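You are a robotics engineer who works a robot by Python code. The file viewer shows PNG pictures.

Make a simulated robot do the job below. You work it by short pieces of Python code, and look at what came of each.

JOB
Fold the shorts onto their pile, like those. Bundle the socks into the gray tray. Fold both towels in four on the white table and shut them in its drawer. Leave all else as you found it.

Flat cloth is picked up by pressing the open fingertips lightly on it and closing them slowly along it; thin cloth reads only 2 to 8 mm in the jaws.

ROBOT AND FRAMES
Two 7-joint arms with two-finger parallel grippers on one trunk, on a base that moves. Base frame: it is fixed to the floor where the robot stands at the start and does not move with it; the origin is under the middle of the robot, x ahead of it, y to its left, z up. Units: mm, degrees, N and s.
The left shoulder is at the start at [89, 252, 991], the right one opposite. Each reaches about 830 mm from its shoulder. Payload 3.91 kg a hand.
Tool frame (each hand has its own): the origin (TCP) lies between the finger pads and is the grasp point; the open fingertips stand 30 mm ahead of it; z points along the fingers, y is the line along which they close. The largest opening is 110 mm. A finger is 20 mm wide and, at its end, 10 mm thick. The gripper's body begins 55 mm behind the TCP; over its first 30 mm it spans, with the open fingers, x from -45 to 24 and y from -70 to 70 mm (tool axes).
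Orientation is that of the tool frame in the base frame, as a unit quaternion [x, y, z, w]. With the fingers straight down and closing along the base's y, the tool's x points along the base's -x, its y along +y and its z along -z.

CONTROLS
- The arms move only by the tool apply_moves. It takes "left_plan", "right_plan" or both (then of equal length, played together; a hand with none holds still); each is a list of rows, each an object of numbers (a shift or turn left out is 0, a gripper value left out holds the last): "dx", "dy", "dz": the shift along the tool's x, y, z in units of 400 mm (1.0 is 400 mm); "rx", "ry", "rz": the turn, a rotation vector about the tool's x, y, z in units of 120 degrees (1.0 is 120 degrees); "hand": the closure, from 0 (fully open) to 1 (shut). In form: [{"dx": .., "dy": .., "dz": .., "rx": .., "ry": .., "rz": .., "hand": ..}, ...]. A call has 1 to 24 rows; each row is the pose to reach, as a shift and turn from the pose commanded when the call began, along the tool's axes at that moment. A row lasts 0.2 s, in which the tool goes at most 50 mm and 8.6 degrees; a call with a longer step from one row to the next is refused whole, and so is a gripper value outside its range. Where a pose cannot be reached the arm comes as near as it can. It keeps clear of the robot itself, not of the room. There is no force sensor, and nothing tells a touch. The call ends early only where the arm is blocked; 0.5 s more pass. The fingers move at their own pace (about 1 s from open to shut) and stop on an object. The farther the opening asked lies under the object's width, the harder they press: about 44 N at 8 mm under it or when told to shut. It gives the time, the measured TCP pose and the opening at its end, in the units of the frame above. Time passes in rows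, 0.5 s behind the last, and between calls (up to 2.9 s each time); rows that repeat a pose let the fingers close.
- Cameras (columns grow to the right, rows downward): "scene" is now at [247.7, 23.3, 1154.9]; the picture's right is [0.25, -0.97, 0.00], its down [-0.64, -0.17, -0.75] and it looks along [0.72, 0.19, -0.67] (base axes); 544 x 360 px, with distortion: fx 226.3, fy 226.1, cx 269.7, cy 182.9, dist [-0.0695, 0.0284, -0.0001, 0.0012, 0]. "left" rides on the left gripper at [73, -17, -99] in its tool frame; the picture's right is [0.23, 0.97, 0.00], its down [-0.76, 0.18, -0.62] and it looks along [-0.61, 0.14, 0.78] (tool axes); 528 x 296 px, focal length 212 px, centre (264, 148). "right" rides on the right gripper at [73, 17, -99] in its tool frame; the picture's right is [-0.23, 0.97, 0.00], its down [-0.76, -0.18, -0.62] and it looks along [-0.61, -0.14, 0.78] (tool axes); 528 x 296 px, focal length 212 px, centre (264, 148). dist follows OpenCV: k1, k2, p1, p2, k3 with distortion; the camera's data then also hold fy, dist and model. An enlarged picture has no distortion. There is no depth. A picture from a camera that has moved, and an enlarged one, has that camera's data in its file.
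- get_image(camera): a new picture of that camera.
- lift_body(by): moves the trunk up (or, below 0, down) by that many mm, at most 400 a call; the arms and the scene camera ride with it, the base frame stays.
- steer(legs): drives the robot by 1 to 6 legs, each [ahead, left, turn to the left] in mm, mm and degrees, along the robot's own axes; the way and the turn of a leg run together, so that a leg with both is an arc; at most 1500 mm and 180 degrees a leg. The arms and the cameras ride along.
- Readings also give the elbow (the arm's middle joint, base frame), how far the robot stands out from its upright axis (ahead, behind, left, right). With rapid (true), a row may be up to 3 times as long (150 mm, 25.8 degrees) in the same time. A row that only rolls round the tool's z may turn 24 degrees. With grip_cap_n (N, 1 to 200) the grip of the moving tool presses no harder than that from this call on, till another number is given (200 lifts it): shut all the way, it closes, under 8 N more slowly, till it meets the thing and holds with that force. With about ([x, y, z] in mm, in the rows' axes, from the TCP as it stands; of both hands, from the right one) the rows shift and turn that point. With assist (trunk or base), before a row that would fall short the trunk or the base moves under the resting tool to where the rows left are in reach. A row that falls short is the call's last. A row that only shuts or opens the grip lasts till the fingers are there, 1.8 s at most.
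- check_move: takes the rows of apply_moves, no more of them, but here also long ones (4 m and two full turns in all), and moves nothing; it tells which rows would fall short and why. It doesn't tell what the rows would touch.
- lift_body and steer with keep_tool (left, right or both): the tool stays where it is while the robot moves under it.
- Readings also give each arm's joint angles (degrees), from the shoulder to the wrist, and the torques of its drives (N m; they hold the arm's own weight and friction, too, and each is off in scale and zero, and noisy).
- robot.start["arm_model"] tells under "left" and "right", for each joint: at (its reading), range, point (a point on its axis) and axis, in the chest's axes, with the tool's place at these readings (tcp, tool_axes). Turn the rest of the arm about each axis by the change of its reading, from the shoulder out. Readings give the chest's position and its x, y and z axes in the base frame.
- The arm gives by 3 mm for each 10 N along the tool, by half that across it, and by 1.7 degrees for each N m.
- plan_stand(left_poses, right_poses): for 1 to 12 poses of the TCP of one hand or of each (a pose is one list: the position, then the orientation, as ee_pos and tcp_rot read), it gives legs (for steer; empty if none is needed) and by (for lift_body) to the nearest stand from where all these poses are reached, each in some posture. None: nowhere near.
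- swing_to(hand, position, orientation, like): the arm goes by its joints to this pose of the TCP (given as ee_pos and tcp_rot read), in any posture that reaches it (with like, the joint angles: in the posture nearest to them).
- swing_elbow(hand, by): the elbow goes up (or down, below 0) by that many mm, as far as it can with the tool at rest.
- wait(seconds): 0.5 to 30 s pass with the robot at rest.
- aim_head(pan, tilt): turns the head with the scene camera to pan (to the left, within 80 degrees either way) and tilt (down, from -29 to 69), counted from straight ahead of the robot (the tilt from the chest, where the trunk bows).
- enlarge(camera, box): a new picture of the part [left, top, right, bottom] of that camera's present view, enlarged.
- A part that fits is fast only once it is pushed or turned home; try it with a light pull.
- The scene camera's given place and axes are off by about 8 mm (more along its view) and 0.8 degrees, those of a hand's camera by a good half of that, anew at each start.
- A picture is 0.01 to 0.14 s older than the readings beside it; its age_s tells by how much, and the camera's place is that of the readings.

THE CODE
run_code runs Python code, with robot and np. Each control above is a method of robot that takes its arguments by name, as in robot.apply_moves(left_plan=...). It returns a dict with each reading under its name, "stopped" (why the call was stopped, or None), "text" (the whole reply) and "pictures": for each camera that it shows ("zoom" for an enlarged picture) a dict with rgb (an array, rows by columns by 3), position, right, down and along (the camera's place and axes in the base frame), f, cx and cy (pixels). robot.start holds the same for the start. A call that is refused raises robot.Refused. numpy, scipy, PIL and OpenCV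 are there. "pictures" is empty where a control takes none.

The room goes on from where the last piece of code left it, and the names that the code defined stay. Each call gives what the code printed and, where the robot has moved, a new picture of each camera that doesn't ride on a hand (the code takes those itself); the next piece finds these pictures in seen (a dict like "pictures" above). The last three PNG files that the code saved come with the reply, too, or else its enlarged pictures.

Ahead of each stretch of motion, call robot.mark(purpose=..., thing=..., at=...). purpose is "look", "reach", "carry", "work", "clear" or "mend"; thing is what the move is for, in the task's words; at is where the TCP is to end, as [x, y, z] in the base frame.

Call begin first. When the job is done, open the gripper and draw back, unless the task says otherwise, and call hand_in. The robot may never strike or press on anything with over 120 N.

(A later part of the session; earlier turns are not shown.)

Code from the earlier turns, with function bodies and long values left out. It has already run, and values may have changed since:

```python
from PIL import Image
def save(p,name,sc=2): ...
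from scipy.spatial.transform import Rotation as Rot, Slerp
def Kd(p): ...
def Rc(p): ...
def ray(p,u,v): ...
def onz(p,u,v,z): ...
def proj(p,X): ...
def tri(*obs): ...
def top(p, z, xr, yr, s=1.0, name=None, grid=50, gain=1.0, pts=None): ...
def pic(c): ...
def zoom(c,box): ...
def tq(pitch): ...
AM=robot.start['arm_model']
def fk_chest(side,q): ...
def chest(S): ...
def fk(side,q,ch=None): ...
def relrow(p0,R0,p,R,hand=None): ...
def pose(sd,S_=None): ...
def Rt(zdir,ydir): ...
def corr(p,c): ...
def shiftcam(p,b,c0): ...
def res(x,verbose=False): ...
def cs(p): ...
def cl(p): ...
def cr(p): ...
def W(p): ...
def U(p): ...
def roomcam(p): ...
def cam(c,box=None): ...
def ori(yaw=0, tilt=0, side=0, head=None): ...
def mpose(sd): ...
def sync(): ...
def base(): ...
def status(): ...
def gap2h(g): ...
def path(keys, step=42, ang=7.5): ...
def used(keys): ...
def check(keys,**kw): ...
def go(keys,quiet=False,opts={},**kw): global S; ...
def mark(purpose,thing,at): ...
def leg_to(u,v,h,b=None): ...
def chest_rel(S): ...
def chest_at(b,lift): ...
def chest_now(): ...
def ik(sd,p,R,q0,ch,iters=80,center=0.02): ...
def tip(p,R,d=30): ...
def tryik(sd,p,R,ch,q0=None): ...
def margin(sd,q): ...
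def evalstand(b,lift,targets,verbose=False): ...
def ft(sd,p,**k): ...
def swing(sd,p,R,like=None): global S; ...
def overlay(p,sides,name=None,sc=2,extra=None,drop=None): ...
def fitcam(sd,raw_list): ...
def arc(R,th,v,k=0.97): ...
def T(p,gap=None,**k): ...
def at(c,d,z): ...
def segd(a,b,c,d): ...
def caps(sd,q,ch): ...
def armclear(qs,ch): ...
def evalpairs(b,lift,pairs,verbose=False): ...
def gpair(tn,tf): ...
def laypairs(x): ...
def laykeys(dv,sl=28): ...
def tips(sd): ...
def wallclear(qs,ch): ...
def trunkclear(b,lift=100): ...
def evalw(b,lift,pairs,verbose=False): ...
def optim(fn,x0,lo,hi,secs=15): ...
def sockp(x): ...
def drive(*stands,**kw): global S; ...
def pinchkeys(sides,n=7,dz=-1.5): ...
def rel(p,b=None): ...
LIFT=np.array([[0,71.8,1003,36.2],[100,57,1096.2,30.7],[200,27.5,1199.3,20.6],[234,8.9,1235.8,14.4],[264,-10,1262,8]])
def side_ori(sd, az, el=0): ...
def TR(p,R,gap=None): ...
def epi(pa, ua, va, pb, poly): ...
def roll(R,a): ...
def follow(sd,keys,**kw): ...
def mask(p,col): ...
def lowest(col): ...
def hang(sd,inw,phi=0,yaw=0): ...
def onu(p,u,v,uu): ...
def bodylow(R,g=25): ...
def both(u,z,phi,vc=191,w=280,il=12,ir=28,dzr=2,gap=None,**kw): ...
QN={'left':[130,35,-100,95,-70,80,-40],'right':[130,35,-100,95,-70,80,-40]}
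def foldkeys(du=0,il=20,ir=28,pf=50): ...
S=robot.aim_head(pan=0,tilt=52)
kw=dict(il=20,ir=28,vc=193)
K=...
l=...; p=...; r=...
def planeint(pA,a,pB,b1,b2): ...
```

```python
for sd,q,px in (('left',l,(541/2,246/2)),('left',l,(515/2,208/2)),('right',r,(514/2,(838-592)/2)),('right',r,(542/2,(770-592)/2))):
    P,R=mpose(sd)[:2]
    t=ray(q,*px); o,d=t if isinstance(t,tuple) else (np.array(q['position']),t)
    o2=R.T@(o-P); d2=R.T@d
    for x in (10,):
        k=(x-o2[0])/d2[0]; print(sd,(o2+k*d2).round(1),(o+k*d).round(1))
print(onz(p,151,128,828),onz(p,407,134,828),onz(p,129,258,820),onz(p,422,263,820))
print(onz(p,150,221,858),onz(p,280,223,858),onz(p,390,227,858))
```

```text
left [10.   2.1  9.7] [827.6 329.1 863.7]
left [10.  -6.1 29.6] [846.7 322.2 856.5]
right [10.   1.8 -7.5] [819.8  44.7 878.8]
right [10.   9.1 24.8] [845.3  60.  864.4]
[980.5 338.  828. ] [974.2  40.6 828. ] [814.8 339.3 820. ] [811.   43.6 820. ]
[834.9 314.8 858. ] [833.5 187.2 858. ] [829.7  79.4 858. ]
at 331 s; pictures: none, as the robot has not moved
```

```python
RL=hang('left',20,46); RR=hang('right',28,46)
K=[dict(left=TR([839,334,843],RL),right=TR([843,54,848],RR),n=2),
   dict(left=TR([839,334,846],RL,13),right=TR([843,54,850],RR,13),n=2),
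   dict(left=TR([830,368,852],RL,13),right=TR([832,17,857],RR,13),n=4),
   dict(left=TR([835,400,910],hang('left',15,30),30),right=TR([835,-20,920],hang('right',22,32),30),step=30)]
mark("clear","teal towel",[820,405,935])
if check(K):
    go(K)
    p=cam('scene',[170,130,360,256]); save(p,'s.png',2)
    top(p,823,(740,1060),(-40,420),2,'t.png',gain=1.3)
```

```text
11 rows: every row is in reach
t 334.1 stopped None base [372.4 191.7  -0.5] trunk [-484.0, 30.0] out [480.0, 280.0, 520.0, 600.0]
  left [820.6 406.5 934.9] err [ 0.  -1.2 -0.2] 0.3 gap 29.8 q [30.1, 38.0, -24.0, 124.3, -142.0, 83.3, -52.4] elb [505.2 636.2 979.1] tq [10.99, 4.19, 5.99, 5.66]
  right [821.1 -32.2 942.7] err [ 0.8 -1.  -0.9] 0.1 gap 29.8 q [58.9, 61.6, -63.3, 123.0, -129.0, 53.0, -35.4] elb [ 534.2 -343.5 1111.1] tq [13.73, 5.71, 11.88, 4.19]
at 334 s; pictures: scene, s.png, t.png
```

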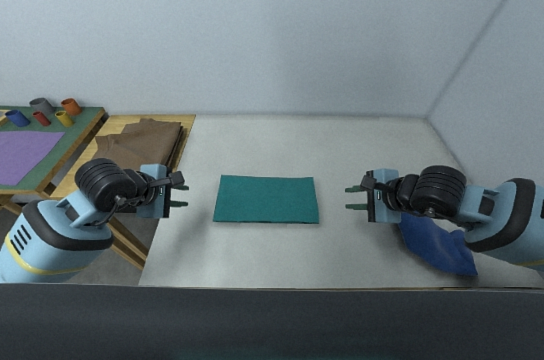

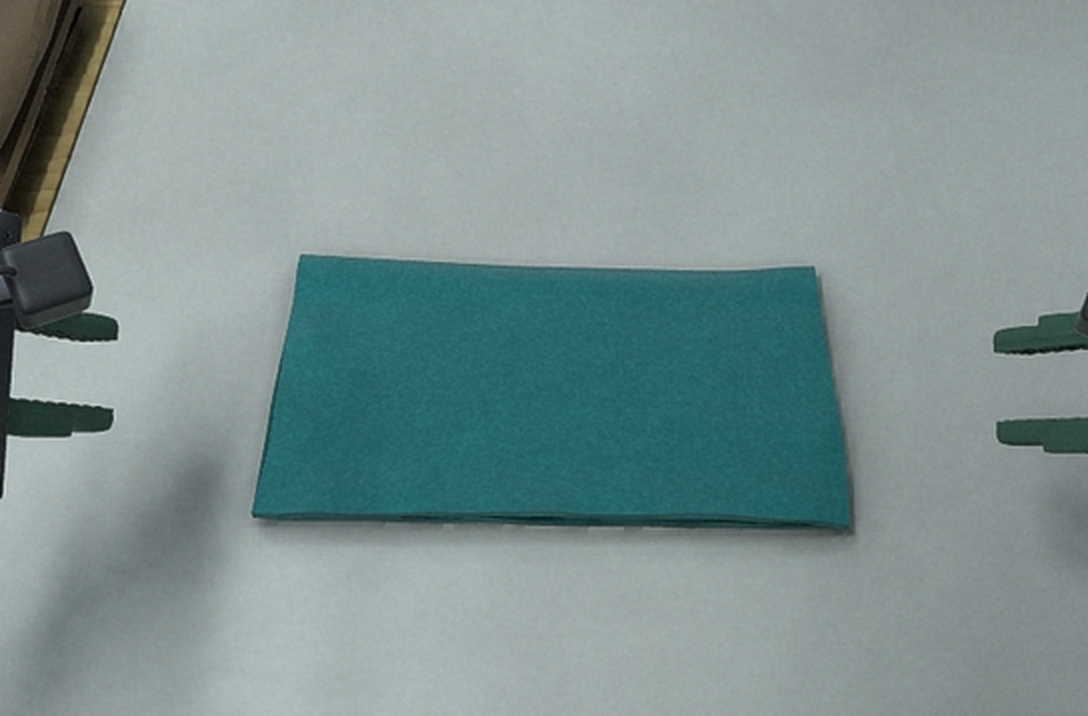

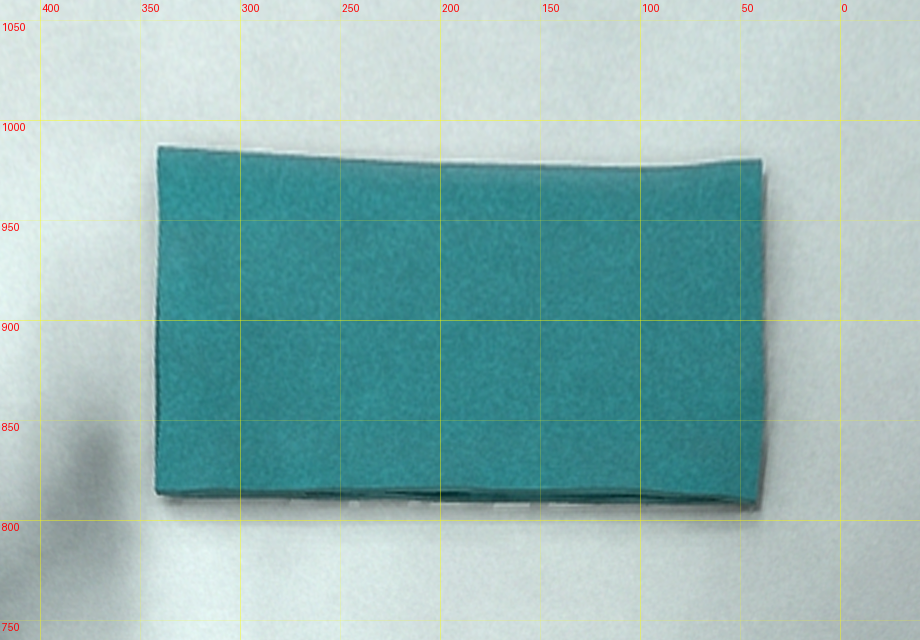

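```python
print(chest_now())
```

```text
(array([ 382.5,  189.8, 1235.9]), array([[ 1. ,  0. ,  0.2],
       [-0. ,  1. , -0. ],
       [-0.2,  0. ,  1. ]]))
at 334 s; pictures: none, as the robot has not moved
```

```python
def P3(sd,p,R): return (sd,tip(p,R),R)
def seq_fold2(sd,yaw0,tl,vlay,ul=668,ph=45,pu=897,pv=191):
    # pinch yaw0, lean along fold line tl (fingers forward); rotate to closing along u
    Rp=Rot.from_euler('y',-tl,degrees=True).as_matrix()@ori(yaw=yaw0)
    out={}
    for dy in (-90,90):
        Rh=Rot.from_euler('z',dy,degrees=True).as_matrix()@Rp
        Rm=Rot.from_euler('z',dy/2,degrees=True).as_matrix()@Rp
        f=lambda a:Rot.from_euler('y',-a,degrees=True).as_matrix()@Rh
        out[dy]=[[P3(sd,[pu,pv,823],Rp)],[P3(sd,[pu-20,pv,980],Rm)],[P3(sd,[840,vlay,960],f(30))],[P3(sd,[750,vlay,905],f(ph))],[P3(sd,[ul,vlay,845],f(ph))]]
    return out
import itertools,time
QN['left']=np.array([30,38,-24,124,-142,83,-52.]); QN['right']=np.array([59,61,-63,123,-129,53,-35.])
t0=time.time();res=[]
for sd,yaw0 in (('left',0),('left',180),('right',0),('right',180)):
    dy=-90 if sd=='left' else 90
    for bu,lift in itertools.product((230,280),(100,234)):
        vl=300 if sd=='left' else 80
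        w=evalw((bu,191,0),lift,seq_fold2(sd,yaw0,12,vl)[dy])
        print(sd,yaw0,bu,lift,round(w,1))
print(time.time()-t0)
```

```text
left 0 230 100 -82.4
left 0 230 234 -80.8
left 0 280 100 -106.1
left 0 280 234 -81.7
left 180 230 100 -21.7
left 180 230 234 -1460.6
left 180 280 100 -102.7
left 180 280 234 -107.4
right 0 230 100 -83.1
right 0 230 234 -1011.8
right 0 280 100 -108.1
right 0 280 234 -86.0
right 180 230 100 -23.0
right 180 230 234 -1359.1
right 180 280 100 -104.6
right 180 280 234 -108.9
0.7143568992614746
at 334 s; pictures: none, as the robot has not moved
```

```python
print(AM['left']['range']); print(LIFT)
evalw((230,191,0),100,seq_fold2('left',180,12,300)[-90],True)
evalw((230,191,0),234,seq_fold2('left',0,12,300)[-90],True)
```

```text
[[-66.0, 170.0], [-23.0, 147.0], [-147.0, 147.0], [2.0, 144.0], [-164.0, 164.0], [-115.0, 115.0], [-172.0, 172.0]]
[[   0.    71.8 1003.    36.2]
 [ 100.    57.  1096.2   30.7]
 [ 200.    27.5 1199.3   20.6]
 [ 234.     8.9 1235.8   14.4]
 [ 264.   -10.  1262.     8. ]]
trunk 240.0
   left [890.8 191.  852.3] err 0.0 0.0 q [ 106.   -2.  -69.   51. -124.   89.   48.] elb [ 628.  403. 1015.] m 21
   clear 999 wall 602
   left [ 872.6  195.4 1009.3] err 0.0 0.0 q [127.   5. -80.  56. -92.  90.   7.] elb [ 635.  441. 1130.] m 25
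   clear 999 wall 639
   left [825.3 306.2 985.4] err 0.0 0.0 q [ 124.   36.  -84.  104. -108.   74.  -24.] elb [ 589.  616. 1107.] m 40
   clear 999 wall 728
   left [729.3 306.2 925.7] err 0.0 0.0 q [ 116.   44.  -91.  133. -140.   77.   -0.] elb [ 564.  652. 1063.] m 11
   clear 999 wall 728
   left [647.3 306.2 865.7] err 15.6 2.3 q [ 107.   44.  -99.  143. -157.   86.   11.] elb [ 558.  651. 1021.] m -22
   clear 999 wall 730
trunk 240.0
   left [890.8 191.  852.3] err 30.8 1.7 q [  84.  -10.  -81.   26. -118.   66. -141.] elb [ 562.  358. 1121.] m -23
   clear 999 wall 614
   left [ 872.6  195.4 1009.3] err 0.3 14.6 q [ 101.   -3.  -90.   37.  -91.   75. -171.] elb [ 588.  396. 1211.] m -43
   clear 999 wall 620
   left [825.3 306.2 985.4] err 29.3 17.5 q [ 131.   12. -146.   91.  -94.   19. -171.] elb [ 563.  494. 1359.] m -81
   clear 999 wall 739
   left [729.3 306.2 925.7] err 0.0 0.0 q [ 109.   31. -129.  115. -161.   54. -153.] elb [ 557.  593. 1237.] m 3
   clear 999 wall 774
   left [647.3 306.2 865.7] err 36.3 12.0 q [ 100.   29. -134.  123. -163.   67. -142.] elb [ 557.  587. 1186.] m -71
   clear 999 wall 780
at 334 s; pictures: none, as the robot has not moved
```

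```python
for tl in (8,15):
  print('pinch',tl,round(evalw((372,191,0),234,seq_fold2('right',180,tl,0)[90][:2],True),1))
for vl in (-20,-75):
  for lift in (234,160):
    print(vl,lift,[(bu,round(evalw((bu,191,0),lift,seq_fold2('right',180,12,vl,ph=42)[90][2:]),1)) for bu in (120,150,180,210,240)])
evalw((180,191,0),234,seq_fold2('right',180,12,-50,ph=42)[90][2:],True)
```

```text
trunk 198.0
   right [892.8 191.  852.7] err 0.0 0.0 q [  77.    6.  -81.   69. -125.   82.   62.] elb [ 698.  -65. 1079.] m 29
   clear 999 wall 347
   right [ 874.   188.  1009.7] err 0.0 0.0 q [100.  14. -89.  85. -98.  82.  27.] elb [ 729. -112. 1205.] m 33
   clear 999 wall 300
pinch 8 28.7
trunk 198.0
   right [889.2 191.  852. ] err 0.0 0.0 q [  76.    8.  -83.   75. -132.   80.   68.] elb [ 694.  -79. 1073.] m 31
   clear 999 wall 333
   right [ 871.5  185.5 1009. ] err 0.0 0.0 q [  98.   18.  -88.   92. -104.   77.   30.] elb [ 724. -137. 1195.] m 38
   clear 999 wall 275
pinch 15 31.1
-20 234 [(120, np.float64(9.6)), (150, np.float64(6.1)), (180, np.float64(2.7)), (210, np.float64(-8.2)), (240, np.float64(-26.7))]
-20 160 [(120, np.float64(16.0)), (150, np.float64(12.9)), (180, np.float64(9.8)), (210, np.float64(6.4)), (240, np.float64(2.5))]
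-75 234 [(120, np.float64(15.3)), (150, np.float64(11.7)), (180, np.float64(8.2)), (210, np.float64(4.6)), (240, np.float64(1.1))]
-75 160 [(120, np.float64(21.1)), (150, np.float64(17.9)), (180, np.float64(14.2)), (210, np.float64(8.9)), (240, np.float64(3.8))]
trunk 240.0
   right [825.3 -56.2 985.4] err 0.0 0.0 q [  84.   40.  -72.   79. -114.   61.  -55.] elb [ 467. -254. 1146.] m 50
   clear 999 wall 158
   right [730.4 -56.2 926.8] err 0.0 0.0 q [  68.   54.  -72.  106. -143.   50.  -32.] elb [ 391. -313. 1108.] m 21
   clear 999 wall 99
   right [648.4 -56.2 866.8] err 0.0 0.0 q [  46.   57.  -62.  116. -158.   50.  -27.] elb [ 327. -326. 1064.] m 6
   clear 999 wall 86
at 334 s; pictures: none, as the robot has not moved
```

```python
Ry=lambda a:Rot.from_euler('y',-a,degrees=True).as_matrix()
Rz=lambda a:Rot.from_euler('z',a,degrees=True).as_matrix()
RP=Ry(10)@ori(yaw=180)
K=[dict(right=TR([899,191,868],RP,52),step=30)]
mark("reach","teal towel",[894,191,858])
if check(K):
    go(K)
    p=cam('scene'); r=cam('right'); save(r,'h.png',2)
    top(r,824,(740,1060),(-40,420),2,'t.png',gain=1.1,pts=[tips('right')])
    top(p,822,(600,1100),(-450,420),1.2,'t2.png',gain=1.3)
```

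```text
14 rows: every row is in reach
t 337.8 stopped None base [372.5 191.7  -0.5] trunk [-484.0, 30.0] out [600.0, 280.0, 520.0, 320.0]
  left [820.5 406.4 934.8] err [ 0.  -1.3 -0.3] 0.3 gap 29.8 q [30.1, 38.0, -24.0, 124.3, -142.0, 83.3, -52.4] elb [505.2 636.2 979.1] tq [11.43, 4.73, 5.75, 5.57]
  right [893.9 190.3 897.2] err [ 0.1 -0.7 -0.3] 0.1 gap 51.8 q [68.9, 3.3, -62.6, 74.5, -139.9, 94.9, 56.8] elb [ 679.   -57.3 1049. ] tq [20.5, -3.49, 10.54, 5.94]
at 338 s; pictures: scene, h.png, t.png, t2.png
```

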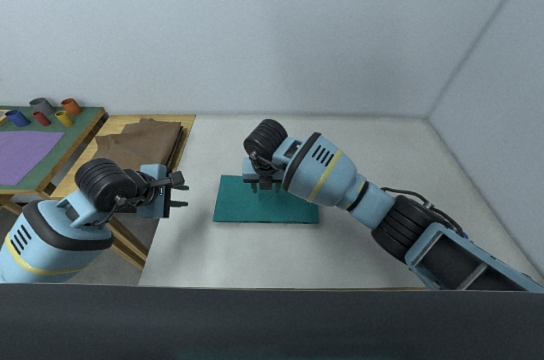

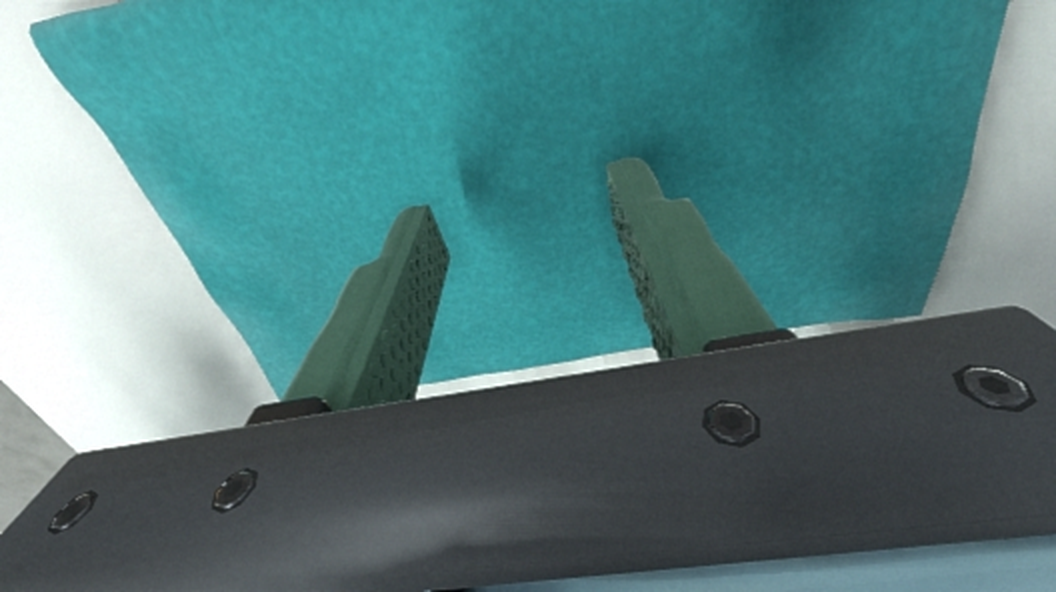

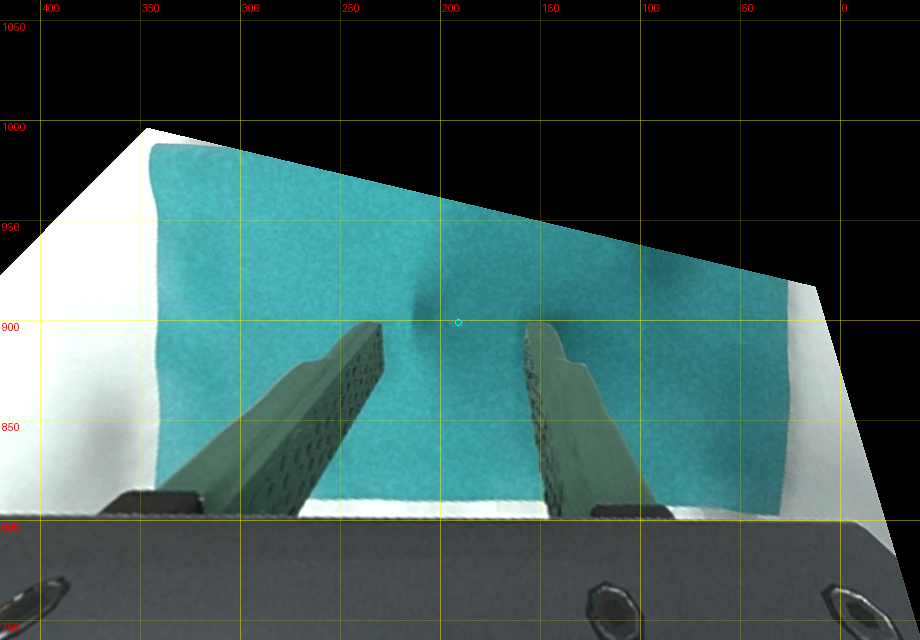

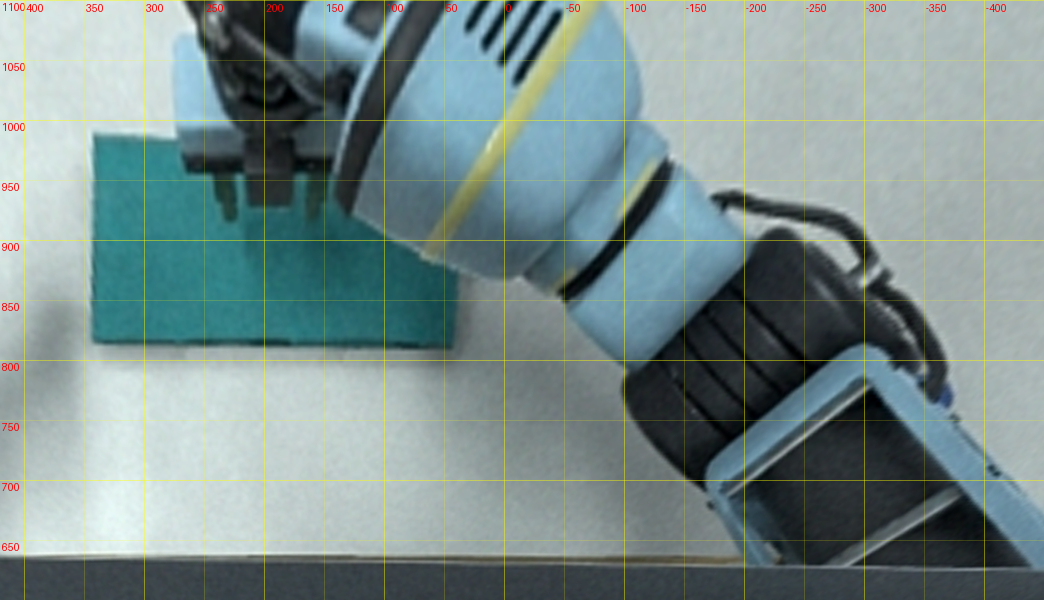

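```python
mark("reach","teal towel",[893,186,858])
go([dict(right=TR([898,186,840],RP,52),n=2),dict(right=TR([898,186,829],RP,52),n=2)])
r=cam('right'); save(r,'h.png',2)
```

```text
t 339.0 stopped None base [372.4 191.7  -0.5] trunk [-484.0, 30.0] out [600.0, 280.0, 520.0, 320.0]
  left [820.  406.3 935.1] err [-0.5 -1.5  0. ] 0.3 gap 29.8 q [30.1, 38.0, -24.1, 124.3, -142.0, 83.3, -52.4] elb [505.2 636.2 979.1] tq [11.33, 5.07, 5.76, 5.74]
  right [893.2 185.4 861.1] err [ 0.4 -0.6  2.6] 0.3 gap 51.5 q [66.5, 3.6, -64.2, 71.6, -141.3, 90.2, 55.9] elb [ 671.1  -58.3 1037. ] tq [17.53, -3.69, 8.07, 3.62]
at 339 s; pictures: scene, h.png
```

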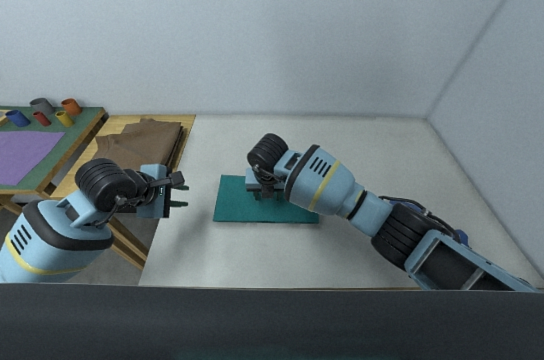

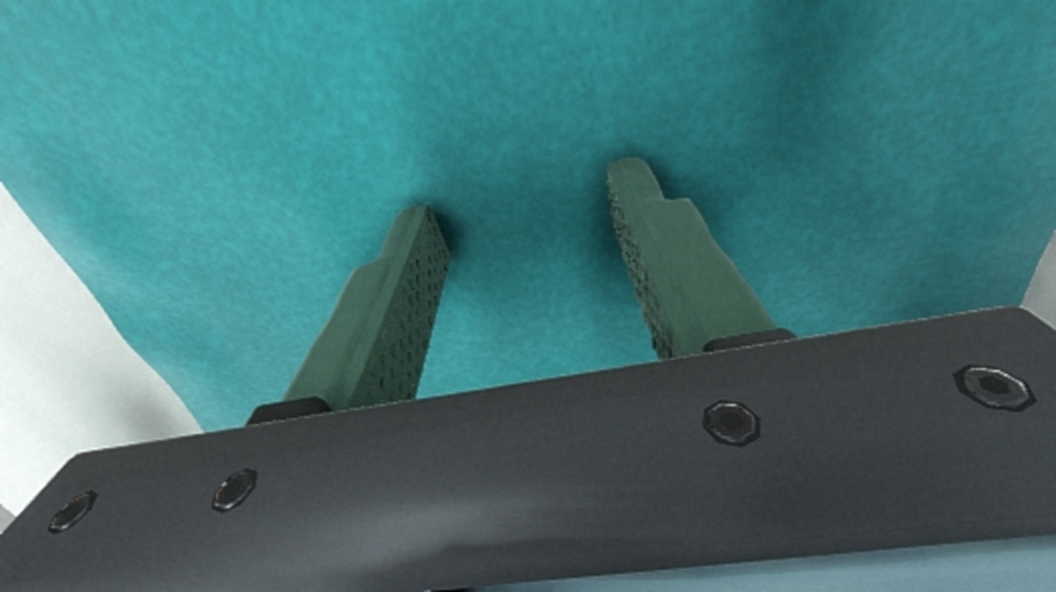

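```python
mark("work","teal towel",[893,186,858])
go(pinchkeys(['right'],n=8,dz=-0.5))
r=cam('right'); save(r,'h.png',2)
p=cam('scene',[170,130,360,256]); save(p,'s.png',2)
```

```text
t 342.6 stopped None base [372.5 191.7  -0.5] trunk [-484.0, 30.0] out [600.0, 280.0, 520.0, 320.0]
  left [820.1 406.6 935.3] err [-0.4 -1.2  0.2] 0.3 gap 29.8 q [30.1, 38.0, -24.0, 124.4, -142.0, 83.4, -52.3] elb [505.2 636.2 979.1] tq [11.4, 4.75, 5.72, 5.88]
  right [893.3 186.5 862. ] err [0.5 0.5 2.5] 0.4 gap 8.0 q [66.5, 3.7, -64.2, 72.0, -141.4, 90.0, 56.0] elb [ 671.9  -59.1 1036.8] tq [16.68, -2.03, 8.44, 3.97]
at 343 s; pictures: scene, h.png, s.png
```

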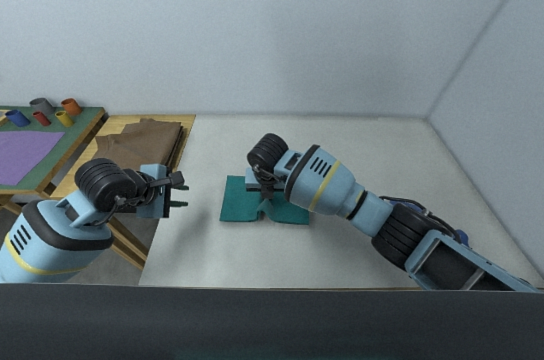

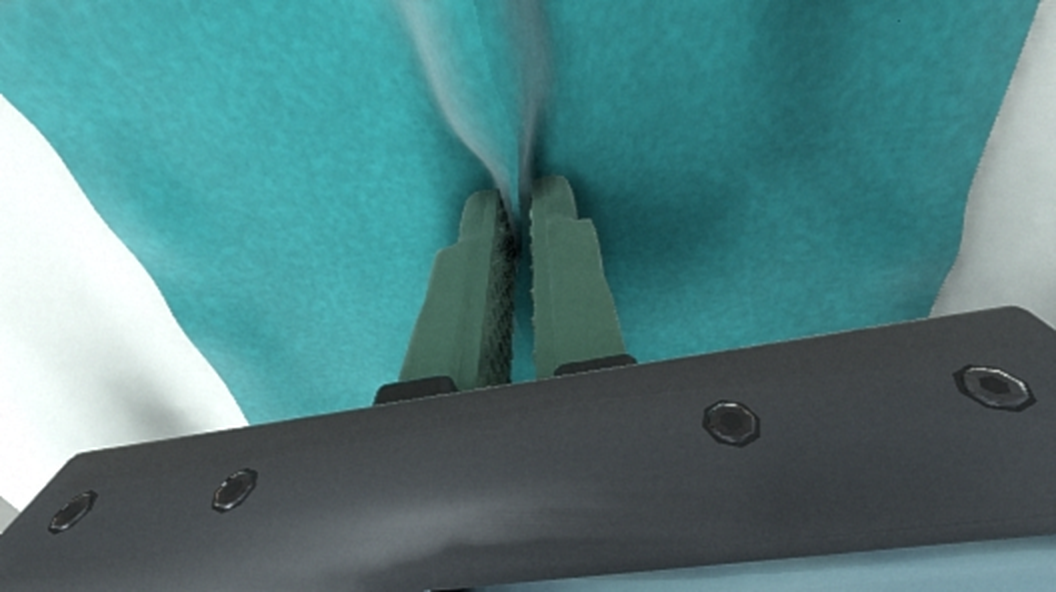

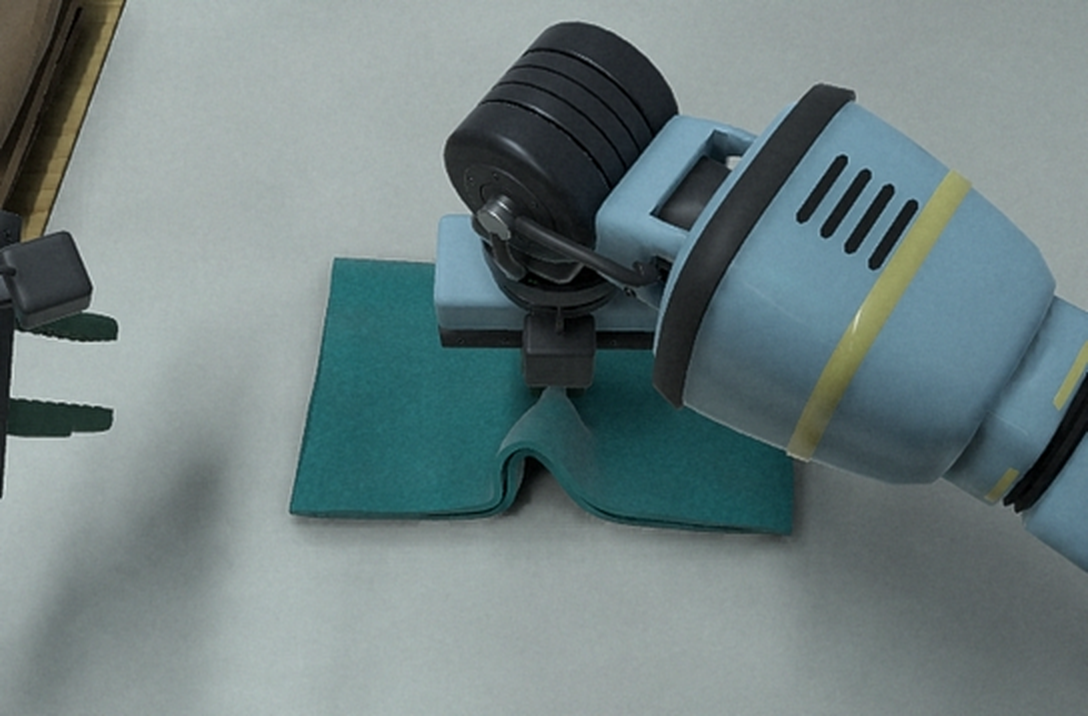

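```python
RH=Rz(90)@RP
K=[dict(right=TR([898,186,900],RP),step=20),dict(right=TR([896,180,985],RP),step=25),dict(right=TR([880,-60,995],Ry(10)@RH),step=20)]
mark("work","teal towel",[875,-65,1024])
if check(K):
    go(K)
    p=cam('scene',[220,90,440,236]); save(p,'s.png',2)
    r=cam('right'); save(r,'h.png',2)
```

```text
21 rows: every row is in reach
t 347.3 stopped None base [372.5 191.7  -0.5] trunk [-484.0, 30.0] out [550.0, 280.0, 520.0, 570.0]
  left [820.3 406.5 935.3] err [-0.2 -1.3  0.2] 0.3 gap 29.8 q [30.2, 38.0, -24.0, 124.5, -142.0, 83.5, -52.3] elb [506.3 635.8 979. ] tq [11.66, 4.59, 5.63, 5.85]
  right [ 875.2  -66.1 1023.7] err [ 0.3 -0.9 -0.4] 0.4 gap 6.5 q [81.9, 50.7, -63.8, 103.5, -102.6, 86.8, -43.2] elb [ 616.5 -304.3 1153.8] tq [19.36, 2.12, 13.43, 3.23]
at 348 s; pictures: scene, s.png, h.png
```

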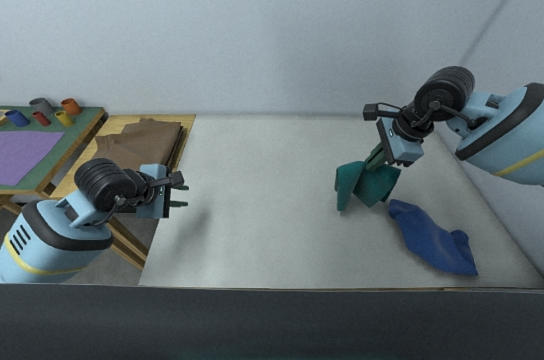

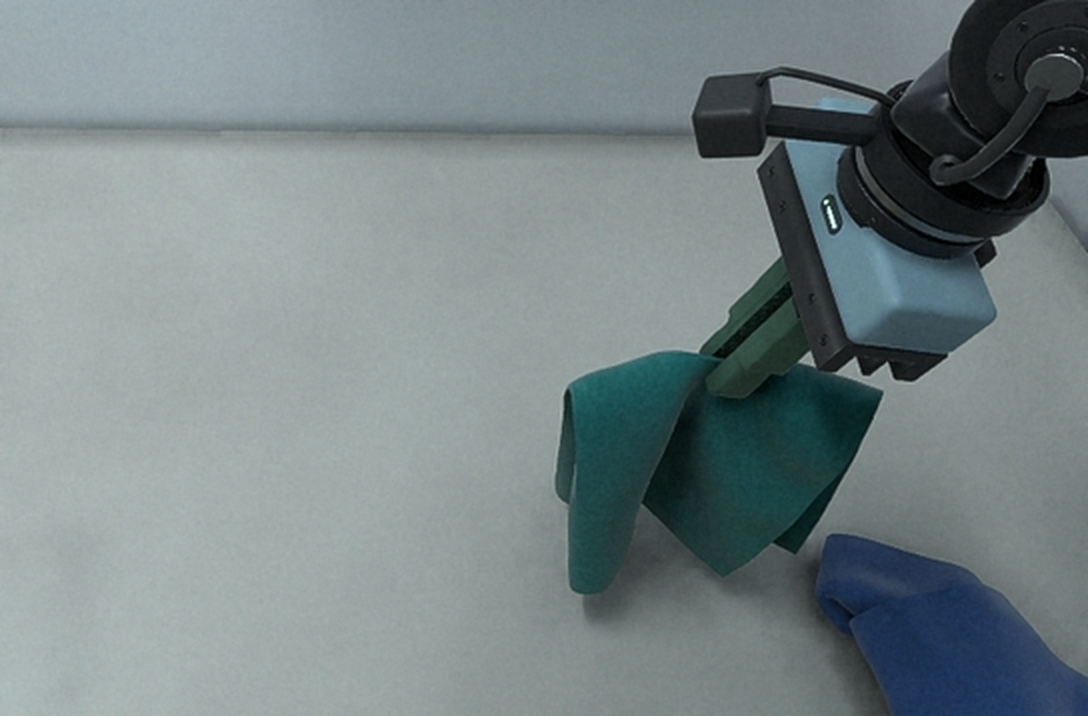

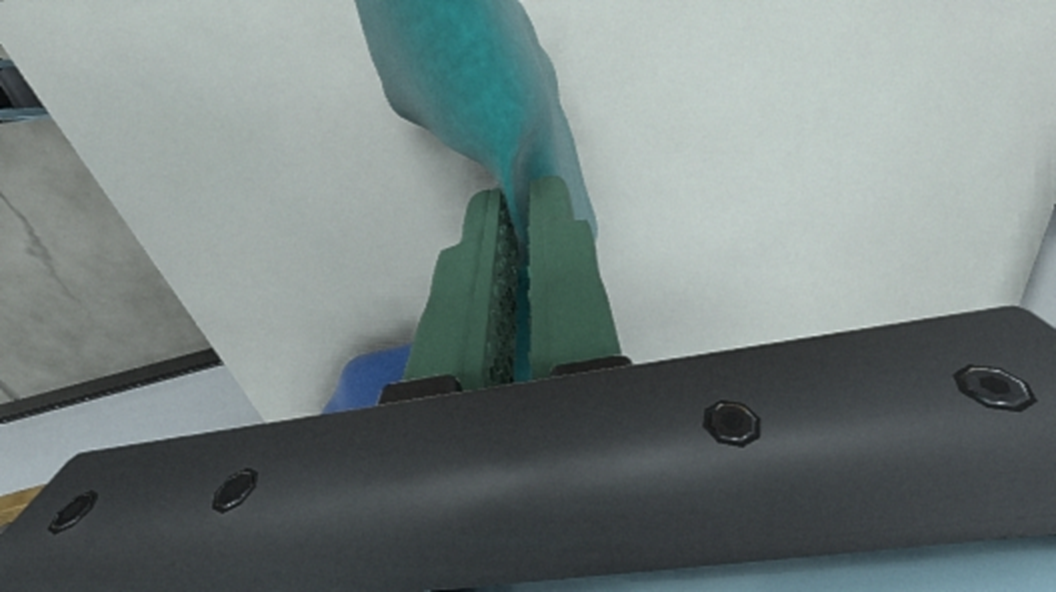

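```python
for nm,px in (('foldL',(570,388)),('foldR',(882,392)),('crest',(670,351)),('NL',(585,592)),('FL',(560,495)),('NR',(722,575)),('FR',(795,552))):
    print(nm,[onu(p,px[0]/2,px[1]/2,u) for u in (860,880,900)])
print(onz(r,440/2,0,975),onz(r,440/2,0,990),onz(r,470/2,100/2,1000))
for inw in (50,55,60):
    print(inw,[bodylow(hang('left',inw,ph),8) for ph in (10,25,40)])
QN['left']=np.array([90,30,-80,90,-100,50,-52.]); QN['right']=np.array([82,50,-64,103,-102,87,-43.])
def pr2(u,z,ph,v=-60,il=55): return [P3('left',[u,v+68,z],hang('left',il,ph)),P3('right',[u,v,z],Ry(ph)@RH)]
evalw((372,191,0),234,[pr2(880,995,10)],True)
evalw((200,191,0),234,[pr2(860,985,25),pr2(820,945,35),pr2(740,900,42),pr2(668,845,42)],True)
```

```text
foldL [array([860. ,  22.2, 995.7]), array([880. ,  13. , 973.7]), array([900. ,   3.8, 951.8])]
foldR [array([ 860. , -133.3,  994.4]), array([ 880. , -151.3,  972.4]), array([ 900. , -169.2,  950.4])]
crest [array([ 860. ,  -18.8, 1022.2]), array([ 880. ,  -30.3, 1001.8]), array([900. , -41.8, 981.3])]
NL [array([860. , -34.8, 804. ]), array([880. , -47.2, 771.3]), array([900. , -59.6, 738.6])]
FL [array([860. ,   5.9, 907. ]), array([880. ,  -4.2, 880. ]), array([900. , -14.4, 853.1])]
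NR [array([ 860. , -114.5,  825. ]), array([ 880. , -131.3,  793.5]), array([ 900. , -148.2,  762. ])]
FR [array([ 860. , -149.1,  851.1]), array([ 880. , -167.9,  821.1]), array([ 900. , -186.7,  791. ])]
[874.6  -3.3 975. ] [874.5  -5.7 990. ] [ 875.   -28.9 1000. ]
50 [np.float64(-10.0), np.float64(-12.9), np.float64(-29.5)]
55 [np.float64(-10.5), np.float64(-18.8), np.float64(-35.9)]
60 [np.float64(-11.0), np.float64(-26.4), np.float64(-42.3)]
trunk 198.0
   left [ 877.    32.6 1011.9] err 0.0 0.0 q [ 83.   8. -78.  78. -92.  41. -37.] elb [ 713.  461. 1114.] m 31
   right [ 874.9  -65.2 1024.1] err 0.0 0.0 q [ 90.  53. -75. 103. -98.  81. -42.] elb [ 619. -309. 1183.] m 34
   clear 37 wall 103
trunk 240.0
   left [ 852.7   32.6 1000.6] err 2.1 0.2 q [  89.  -19.  -67.   11.  -65.   47. -101.] elb [ 528.  311. 1163.] m -2
   right [ 847.5  -65.2 1011.8] err 0.0 0.0 q [  90.   39.  -74.   75. -108.   67.  -57.] elb [ 499. -247. 1169.] m 48
   clear 37 wall 165
   left [810.1  32.6 959.1] err 0.0 0.0 q [ 81.  -2. -80.  49. -78.  26. -83.] elb [ 534.  405. 1102.] m 21
   right [803.1 -65.2 969.2] err 0.0 0.0 q [  84.   49.  -79.   94. -123.   55.  -42.] elb [ 457. -291. 1151.] m 41
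   clear 37 wall 121
   left [728.5  32.6 912.8] err 0.0 0.0 q [  69.    7.  -80.   73. -125.   20.  -49.] elb [ 503.  452. 1041.] m 30
   right [720.2 -65.2 922. ] err 0.0 0.0 q [  68.   58.  -75.  113. -148.   51.  -26.] elb [ 395. -327. 1116.] m 16
   clear 37 wall 85
   left [656.5  32.6 857.8] err 0.0 0.0 q [  47.    6.  -65.   81. -140.   27.  -56.] elb [420. 450. 957.] m 24
   right [648.2 -65.2 867. ] err 0.0 0.0 q [  45.   60.  -63.  120. -162.   52.  -22.] elb [ 337. -335. 1073.] m 2
   clear 37 wall 77
at 348 s; pictures: none, as the robot has not moved
```

```python
RLg=hang('left',76,10)
K=[dict(left=TR([865,230,975],hang('left',50,18),45),step=40),dict(left=TR([878,62,988],RLg,56),step=35)]
mark("reach","teal towel",[877,91,995])
if check(K):
    go(K)
    p=cam('scene',[240,110,420,229]); save(p,'s.png',2)
    l=cam('left'); save(l,'h.png',2)
```

```text
10 rows: every row is in reach
t 350.9 stopped None base [372.5 191.7  -0.5] trunk [-484.0, 30.0] out [560.0, 280.0, 310.0, 570.0]
  left [876.5  89.9 995.5] err [-0.3 -1.3  0.4] 0.3 gap 55.8 q [46.0, -3.7, -24.8, 80.3, -104.7, 68.4, -71.2] elb [600.8 405.9 962.9] tq [16.43, -4.56, 2.61, 7.83]
  right [ 875.4  -66.2 1023.8] err [ 0.5 -1.  -0.3] 0.3 gap 6.5 q [81.9, 50.6, -63.9, 103.4, -102.6, 86.9, -43.0] elb [ 617.5 -304.4 1154. ] tq [18.61, 3.04, 13.01, 3.04]
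at 352 s; pictures: scene, s.png, h.png
```

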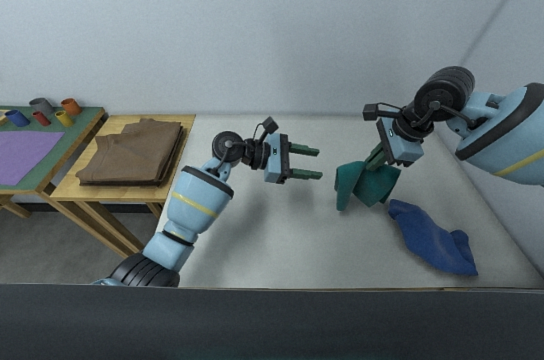

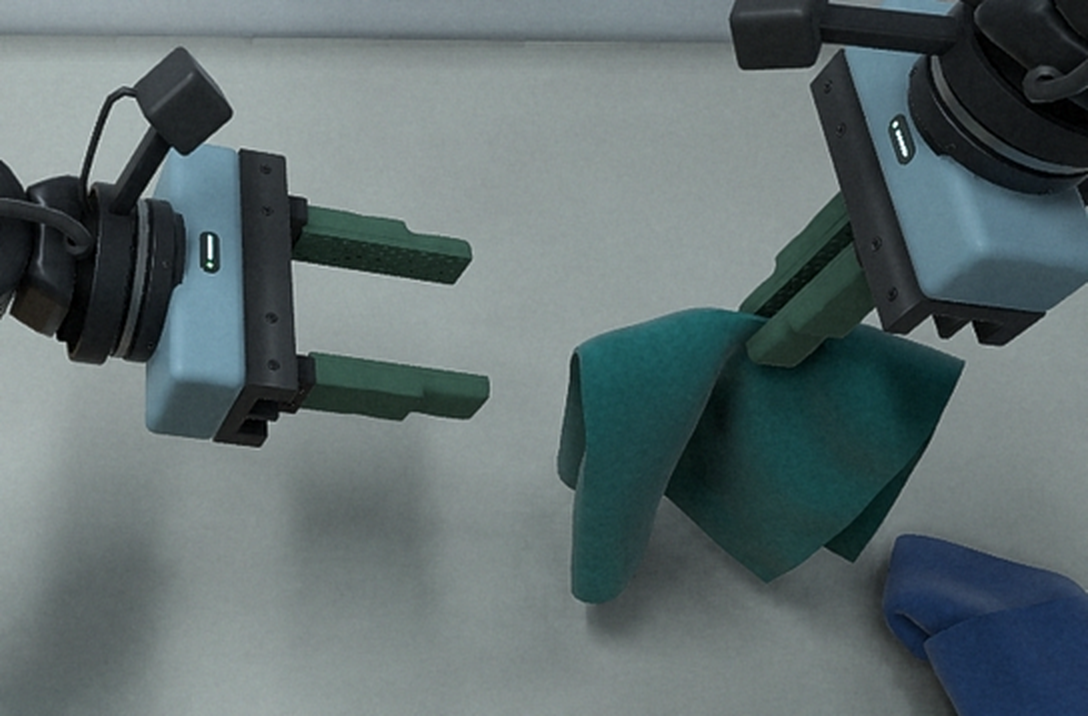

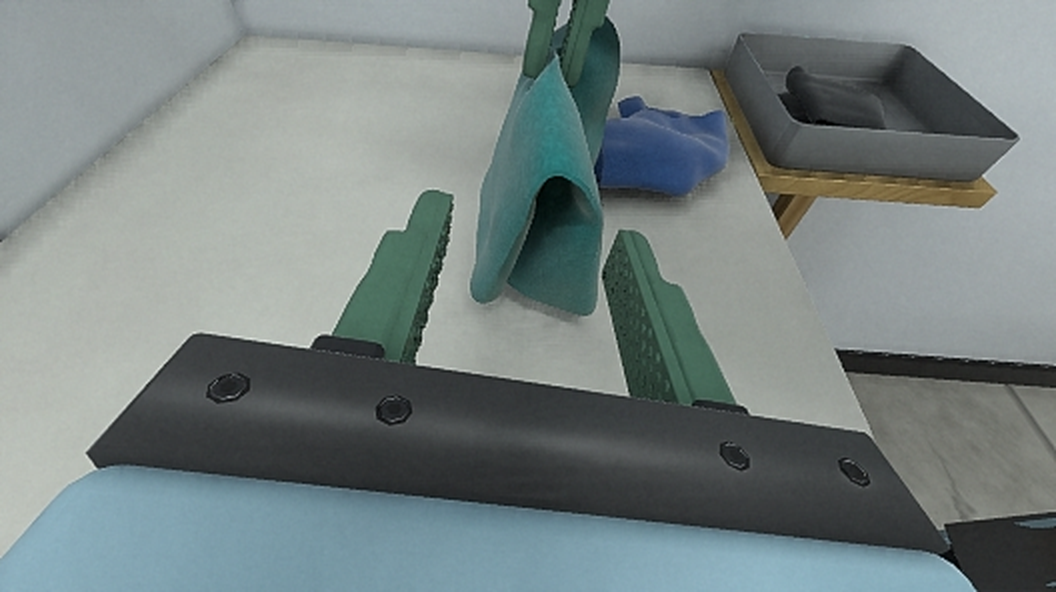

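```python
print('end',tri((p,577/2,350/2),(l,560/2,177/2)))
print('NL',tri((p,590/2,600/2),(l,588/2,315/2)))
print('FL',tri((p,568/2,485/2),(l,485/2,302/2)))
print('valley',tri((p,666/2,494/2),(l,507/2,283/2)))
print('rtip near',tri((p,752/2,355/2),(l,570/2,83/2)))
print('my tips', tri((p,470/2,243/2),(l,437/2,192/2)),tri((p,487/2,378/2),(l,628/2,232/2)), tips('left'))
```

```text
end (array([869.9,  20.2, 984.4]), [2.7, 2.7])
NL (array([835.5, -11.8, 845.9]), [4.1, 4.1])
FL (array([909.7, -18.4, 839.6]), [1.9, 1.9])
valley (array([900.6, -59.3, 831.3]), [14.3, 14.3])
rtip near (array([865.9, -50.7, 987.4]), [1.8, 1.8])
my tips (array([ 909.5,   62.5, 1006.7]), [2.3, 2.3]) (array([847.2,  61.8, 994.4]), [1.3, 1.3]) [878.  62. 988.]
at 352 s; pictures: none, as the robot has not moved
```

```python
K1=[dict(left=TR([871,25,981],RLg,56),n=2),dict(left=TR([871,-6,974],RLg,56),n=2),dict(left=TR([872,-6,974],RLg,0),n=6)]
def pair(u,z,ph,tl,v=-60,il=None,ir=None,gl=None,gr=None,**kw):
    d=Rot.from_euler('x',tl,degrees=True).as_matrix()@np.array([0,60,-3.])
    d=Ry(ph)@d
    il=55-0.6*tl if il is None else il; ir=10+0.8*tl if ir is None else ir
    return dict(left=TR(np.array([u,v,z])+d,hang('left',il,ph),gl),right=TR([u,v,z],hang('right',ir,ph),gr),**kw)
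print(np.allclose(hang('right',10,10),Ry(10)@RH,atol=1e-6))
K2=[pair(872,1000,14,18,v=-52,n=8)]
mark("reach","teal towel",[871,23,981])
if check(K1+K2):
    go(K1)
    print(S['text'][:0]); 
    mark("work","teal towel",[868,27,1036])
    go(K2)
    p=cam('scene',[240,100,420,219]); save(p,'s.png',2)
    l=cam('left'); save(l,'h.png',2)
```

```text
True
18 rows: every row is in reach
t 355.1 stopped None base [372.5 191.7  -0.5] trunk [-484.0, 30.0] out [560.0, 280.0, 320.0, 570.0]
  left [871.5  21.9 981.8] err [ 0.7 -1.3  0.7] 0.4 gap 9.0 q [47.8, -10.3, -29.2, 71.7, -107.5, 61.6, -74.1] elb [604.1 366.  973.9] tq [16.5, -6.67, 2.35, 8.08]
  right [ 875.3  -66.1 1023.8] err [ 0.4 -0.9 -0.3] 0.3 gap 6.5 q [81.9, 50.6, -63.9, 103.4, -102.6, 86.9, -43.0] elb [ 617.5 -304.4 1154. ] tq [18.8, 2.8, 13.32, 2.95]

t 357.2 stopped None base [372.4 191.7  -0.5] trunk [-484.0, 30.0] out [540.0, 280.0, 320.0, 590.0]
  left [ 862.9   24.8 1035.3] err [-0.1 -2.1 -0.8] 0.1 gap 9.0 q [60.5, -9.7, -40.8, 84.1, -135.8, 80.3, -39.5] elb [ 653.2  363.9 1022. ] tq [18.99, -5.49, 4.74, 7.15]
  right [ 865.8  -63.7 1027.1] err [0.4 0.7 0.6] 0.4 gap 6.5 q [75.1, 56.9, -57.9, 106.1, -93.9, 74.1, -50.6] elb [ 582.2 -328.5 1144.9] tq [15.95, 5.5, 12.88, 2.3]
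at 358 s; pictures: scene, s.png, h.png
```

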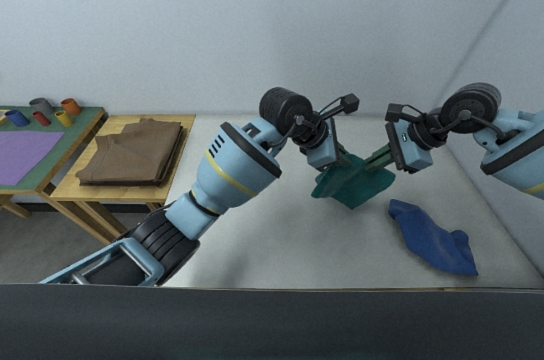

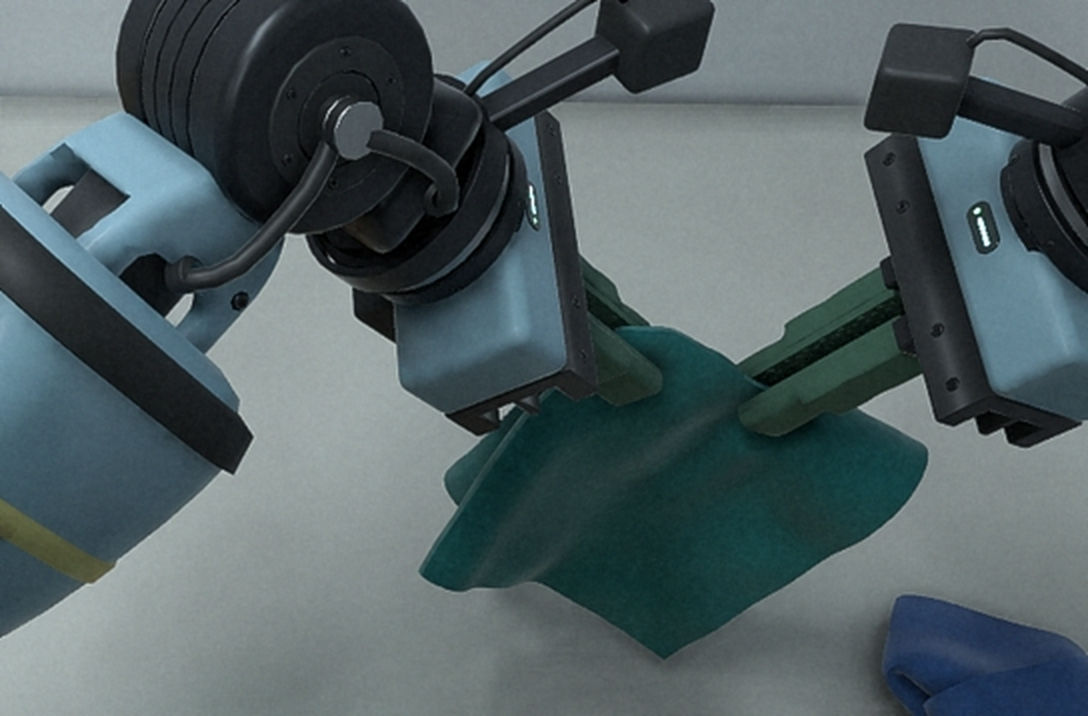

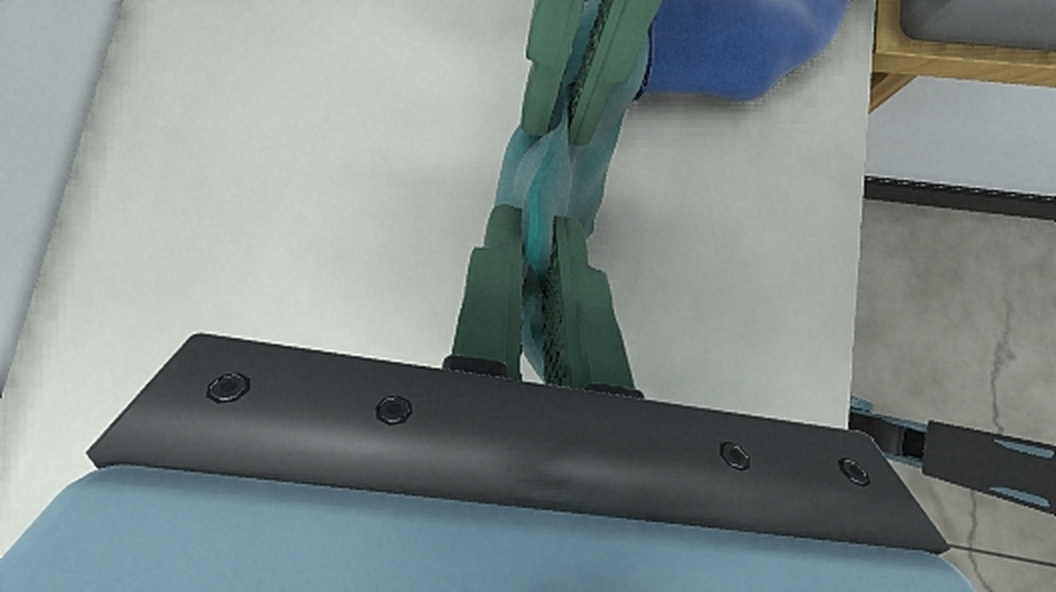

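```python
for nm,px in (('foldR',(927,455)),('hump',(665,327)),('NL',(420,572)),('FL',(445,485)),('NR',(665,658))):
    print(nm,[onu(p,px[0]/2,px[1]/2,u) for u in (850,870,890)])
QN['left']=np.array([60,-10,-41,84,-135,80,-40.]); QN['right']=np.array([75,57,-58,106,-94,74,-50.])
def topairs(K): return [[(sd,k[sd][0],k[sd][1]) for sd in ('left','right') if sd in k] for k in K]
KL=[pair(860,995,22,14,v=-45),pair(835,968,30,10,v=-45),pair(790,940,36,5,v=-45),pair(735,900,40,2,v=-45),pair(690,865,40,0,v=-45),pair(668,848,40,0,v=-45)]
for b,lf in (((215,191,0),234),((215,191,0),170),((200,170,0),170),((230,191,0),150)):
    print(b,lf,evalw(b,lf,topairs(KL)))
evalw((215,191,0),170,topairs(KL),True)
```

```text
foldR [array([ 850. , -118.9,  984.8]), array([ 870. , -136.6,  961.6]), array([ 890. , -154.2,  938.3])]
hump [array([ 850. ,    7.8, 1054.5]), array([ 870. ,   -2.5, 1035.3]), array([ 890. ,  -12.8, 1016.1])]
NL [array([850. ,  73. , 901.4]), array([870. ,  66.4, 873.3]), array([890. ,  59.9, 845.3])]
FL [array([850. ,  72.1, 963.5]), array([870. ,  65.5, 939.1]), array([890. ,  58.9, 914.6])]
NR [array([850. , -59.3, 829.6]), array([870. , -73.5, 797.4]), array([890. , -87.7, 765.3])]
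(215, 191, 0) 234 3.007500748872326
(215, 191, 0) 170 8.419910779733993
(200, 170, 0) 170 9.302292904871797
(230, 191, 0) 150 2.7959360624002647
trunk 240.0
   left [ 847.9   35.7 1024.9] err 0.0 0.0 q [  97.   -5.  -58.   56. -106.   58.  -52.] elb [ 590.  391. 1079.] m 18
   right [ 849.5  -55.8 1020.9] err 0.0 0.0 q [100.  44. -64.  83. -96.  75. -59.] elb [ 523. -274. 1113.] m 40
   clear 36 wall 138
   left [821.4  37.3 991.5] err 0.0 0.0 q [  95.    4.  -72.   70. -107.   44.  -44.] elb [ 590.  437. 1065.] m 27
   right [820.7 -54.3 992.7] err 0.0 0.0 q [  98.   52.  -71.   98. -106.   65.  -49.] elb [ 492. -305. 1109.] m 46
   clear 34 wall 107
   left [777.8  38.7 956.8] err 0.0 0.0 q [  91.    9.  -79.   83. -121.   35.  -34.] elb [ 580.  469. 1040.] m 32
   right [772.9 -52.3 963.5] err 0.0 0.0 q [  94.   58.  -75.  114. -121.   61.  -35.] elb [ 460. -329. 1102.] m 30
   clear 31 wall 83
   left [724.2  39.3 912.9] err 0.0 0.0 q [  78.   11.  -74.   93. -139.   36.  -31.] elb [544. 480. 973.] m 25
   right [716.1 -51.  922.5] err 0.0 0.0 q [  84.   63.  -75.  127. -139.   60.  -23.] elb [ 426. -346. 1082.] m 17
   clear 30 wall 66
   left [680.9  39.6 875.9] err 0.0 0.0 q [  64.   10.  -67.   98. -146.   39.  -38.] elb [492. 476. 913.] m 18
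   right [671.  -50.2 887.6] err 0.0 0.0 q [  73.   65.  -73.  133. -150.   63.  -18.] elb [ 401. -352. 1061.] m 11
   clear 29 wall 60
   left [658.9  39.6 858.9] err 0.0 0.0 q [  55.    9.  -62.  100. -149.   42.  -44.] elb [454. 467. 883.] m 15
   right [649.  -50.2 870.6] err 0.0 0.0 q [  64.   66.  -68.  136. -155.   63.  -17.] elb [ 383. -354. 1046.] m 8
   clear 29 wall 58
at 358 s; pictures: none, as the robot has not moved
```

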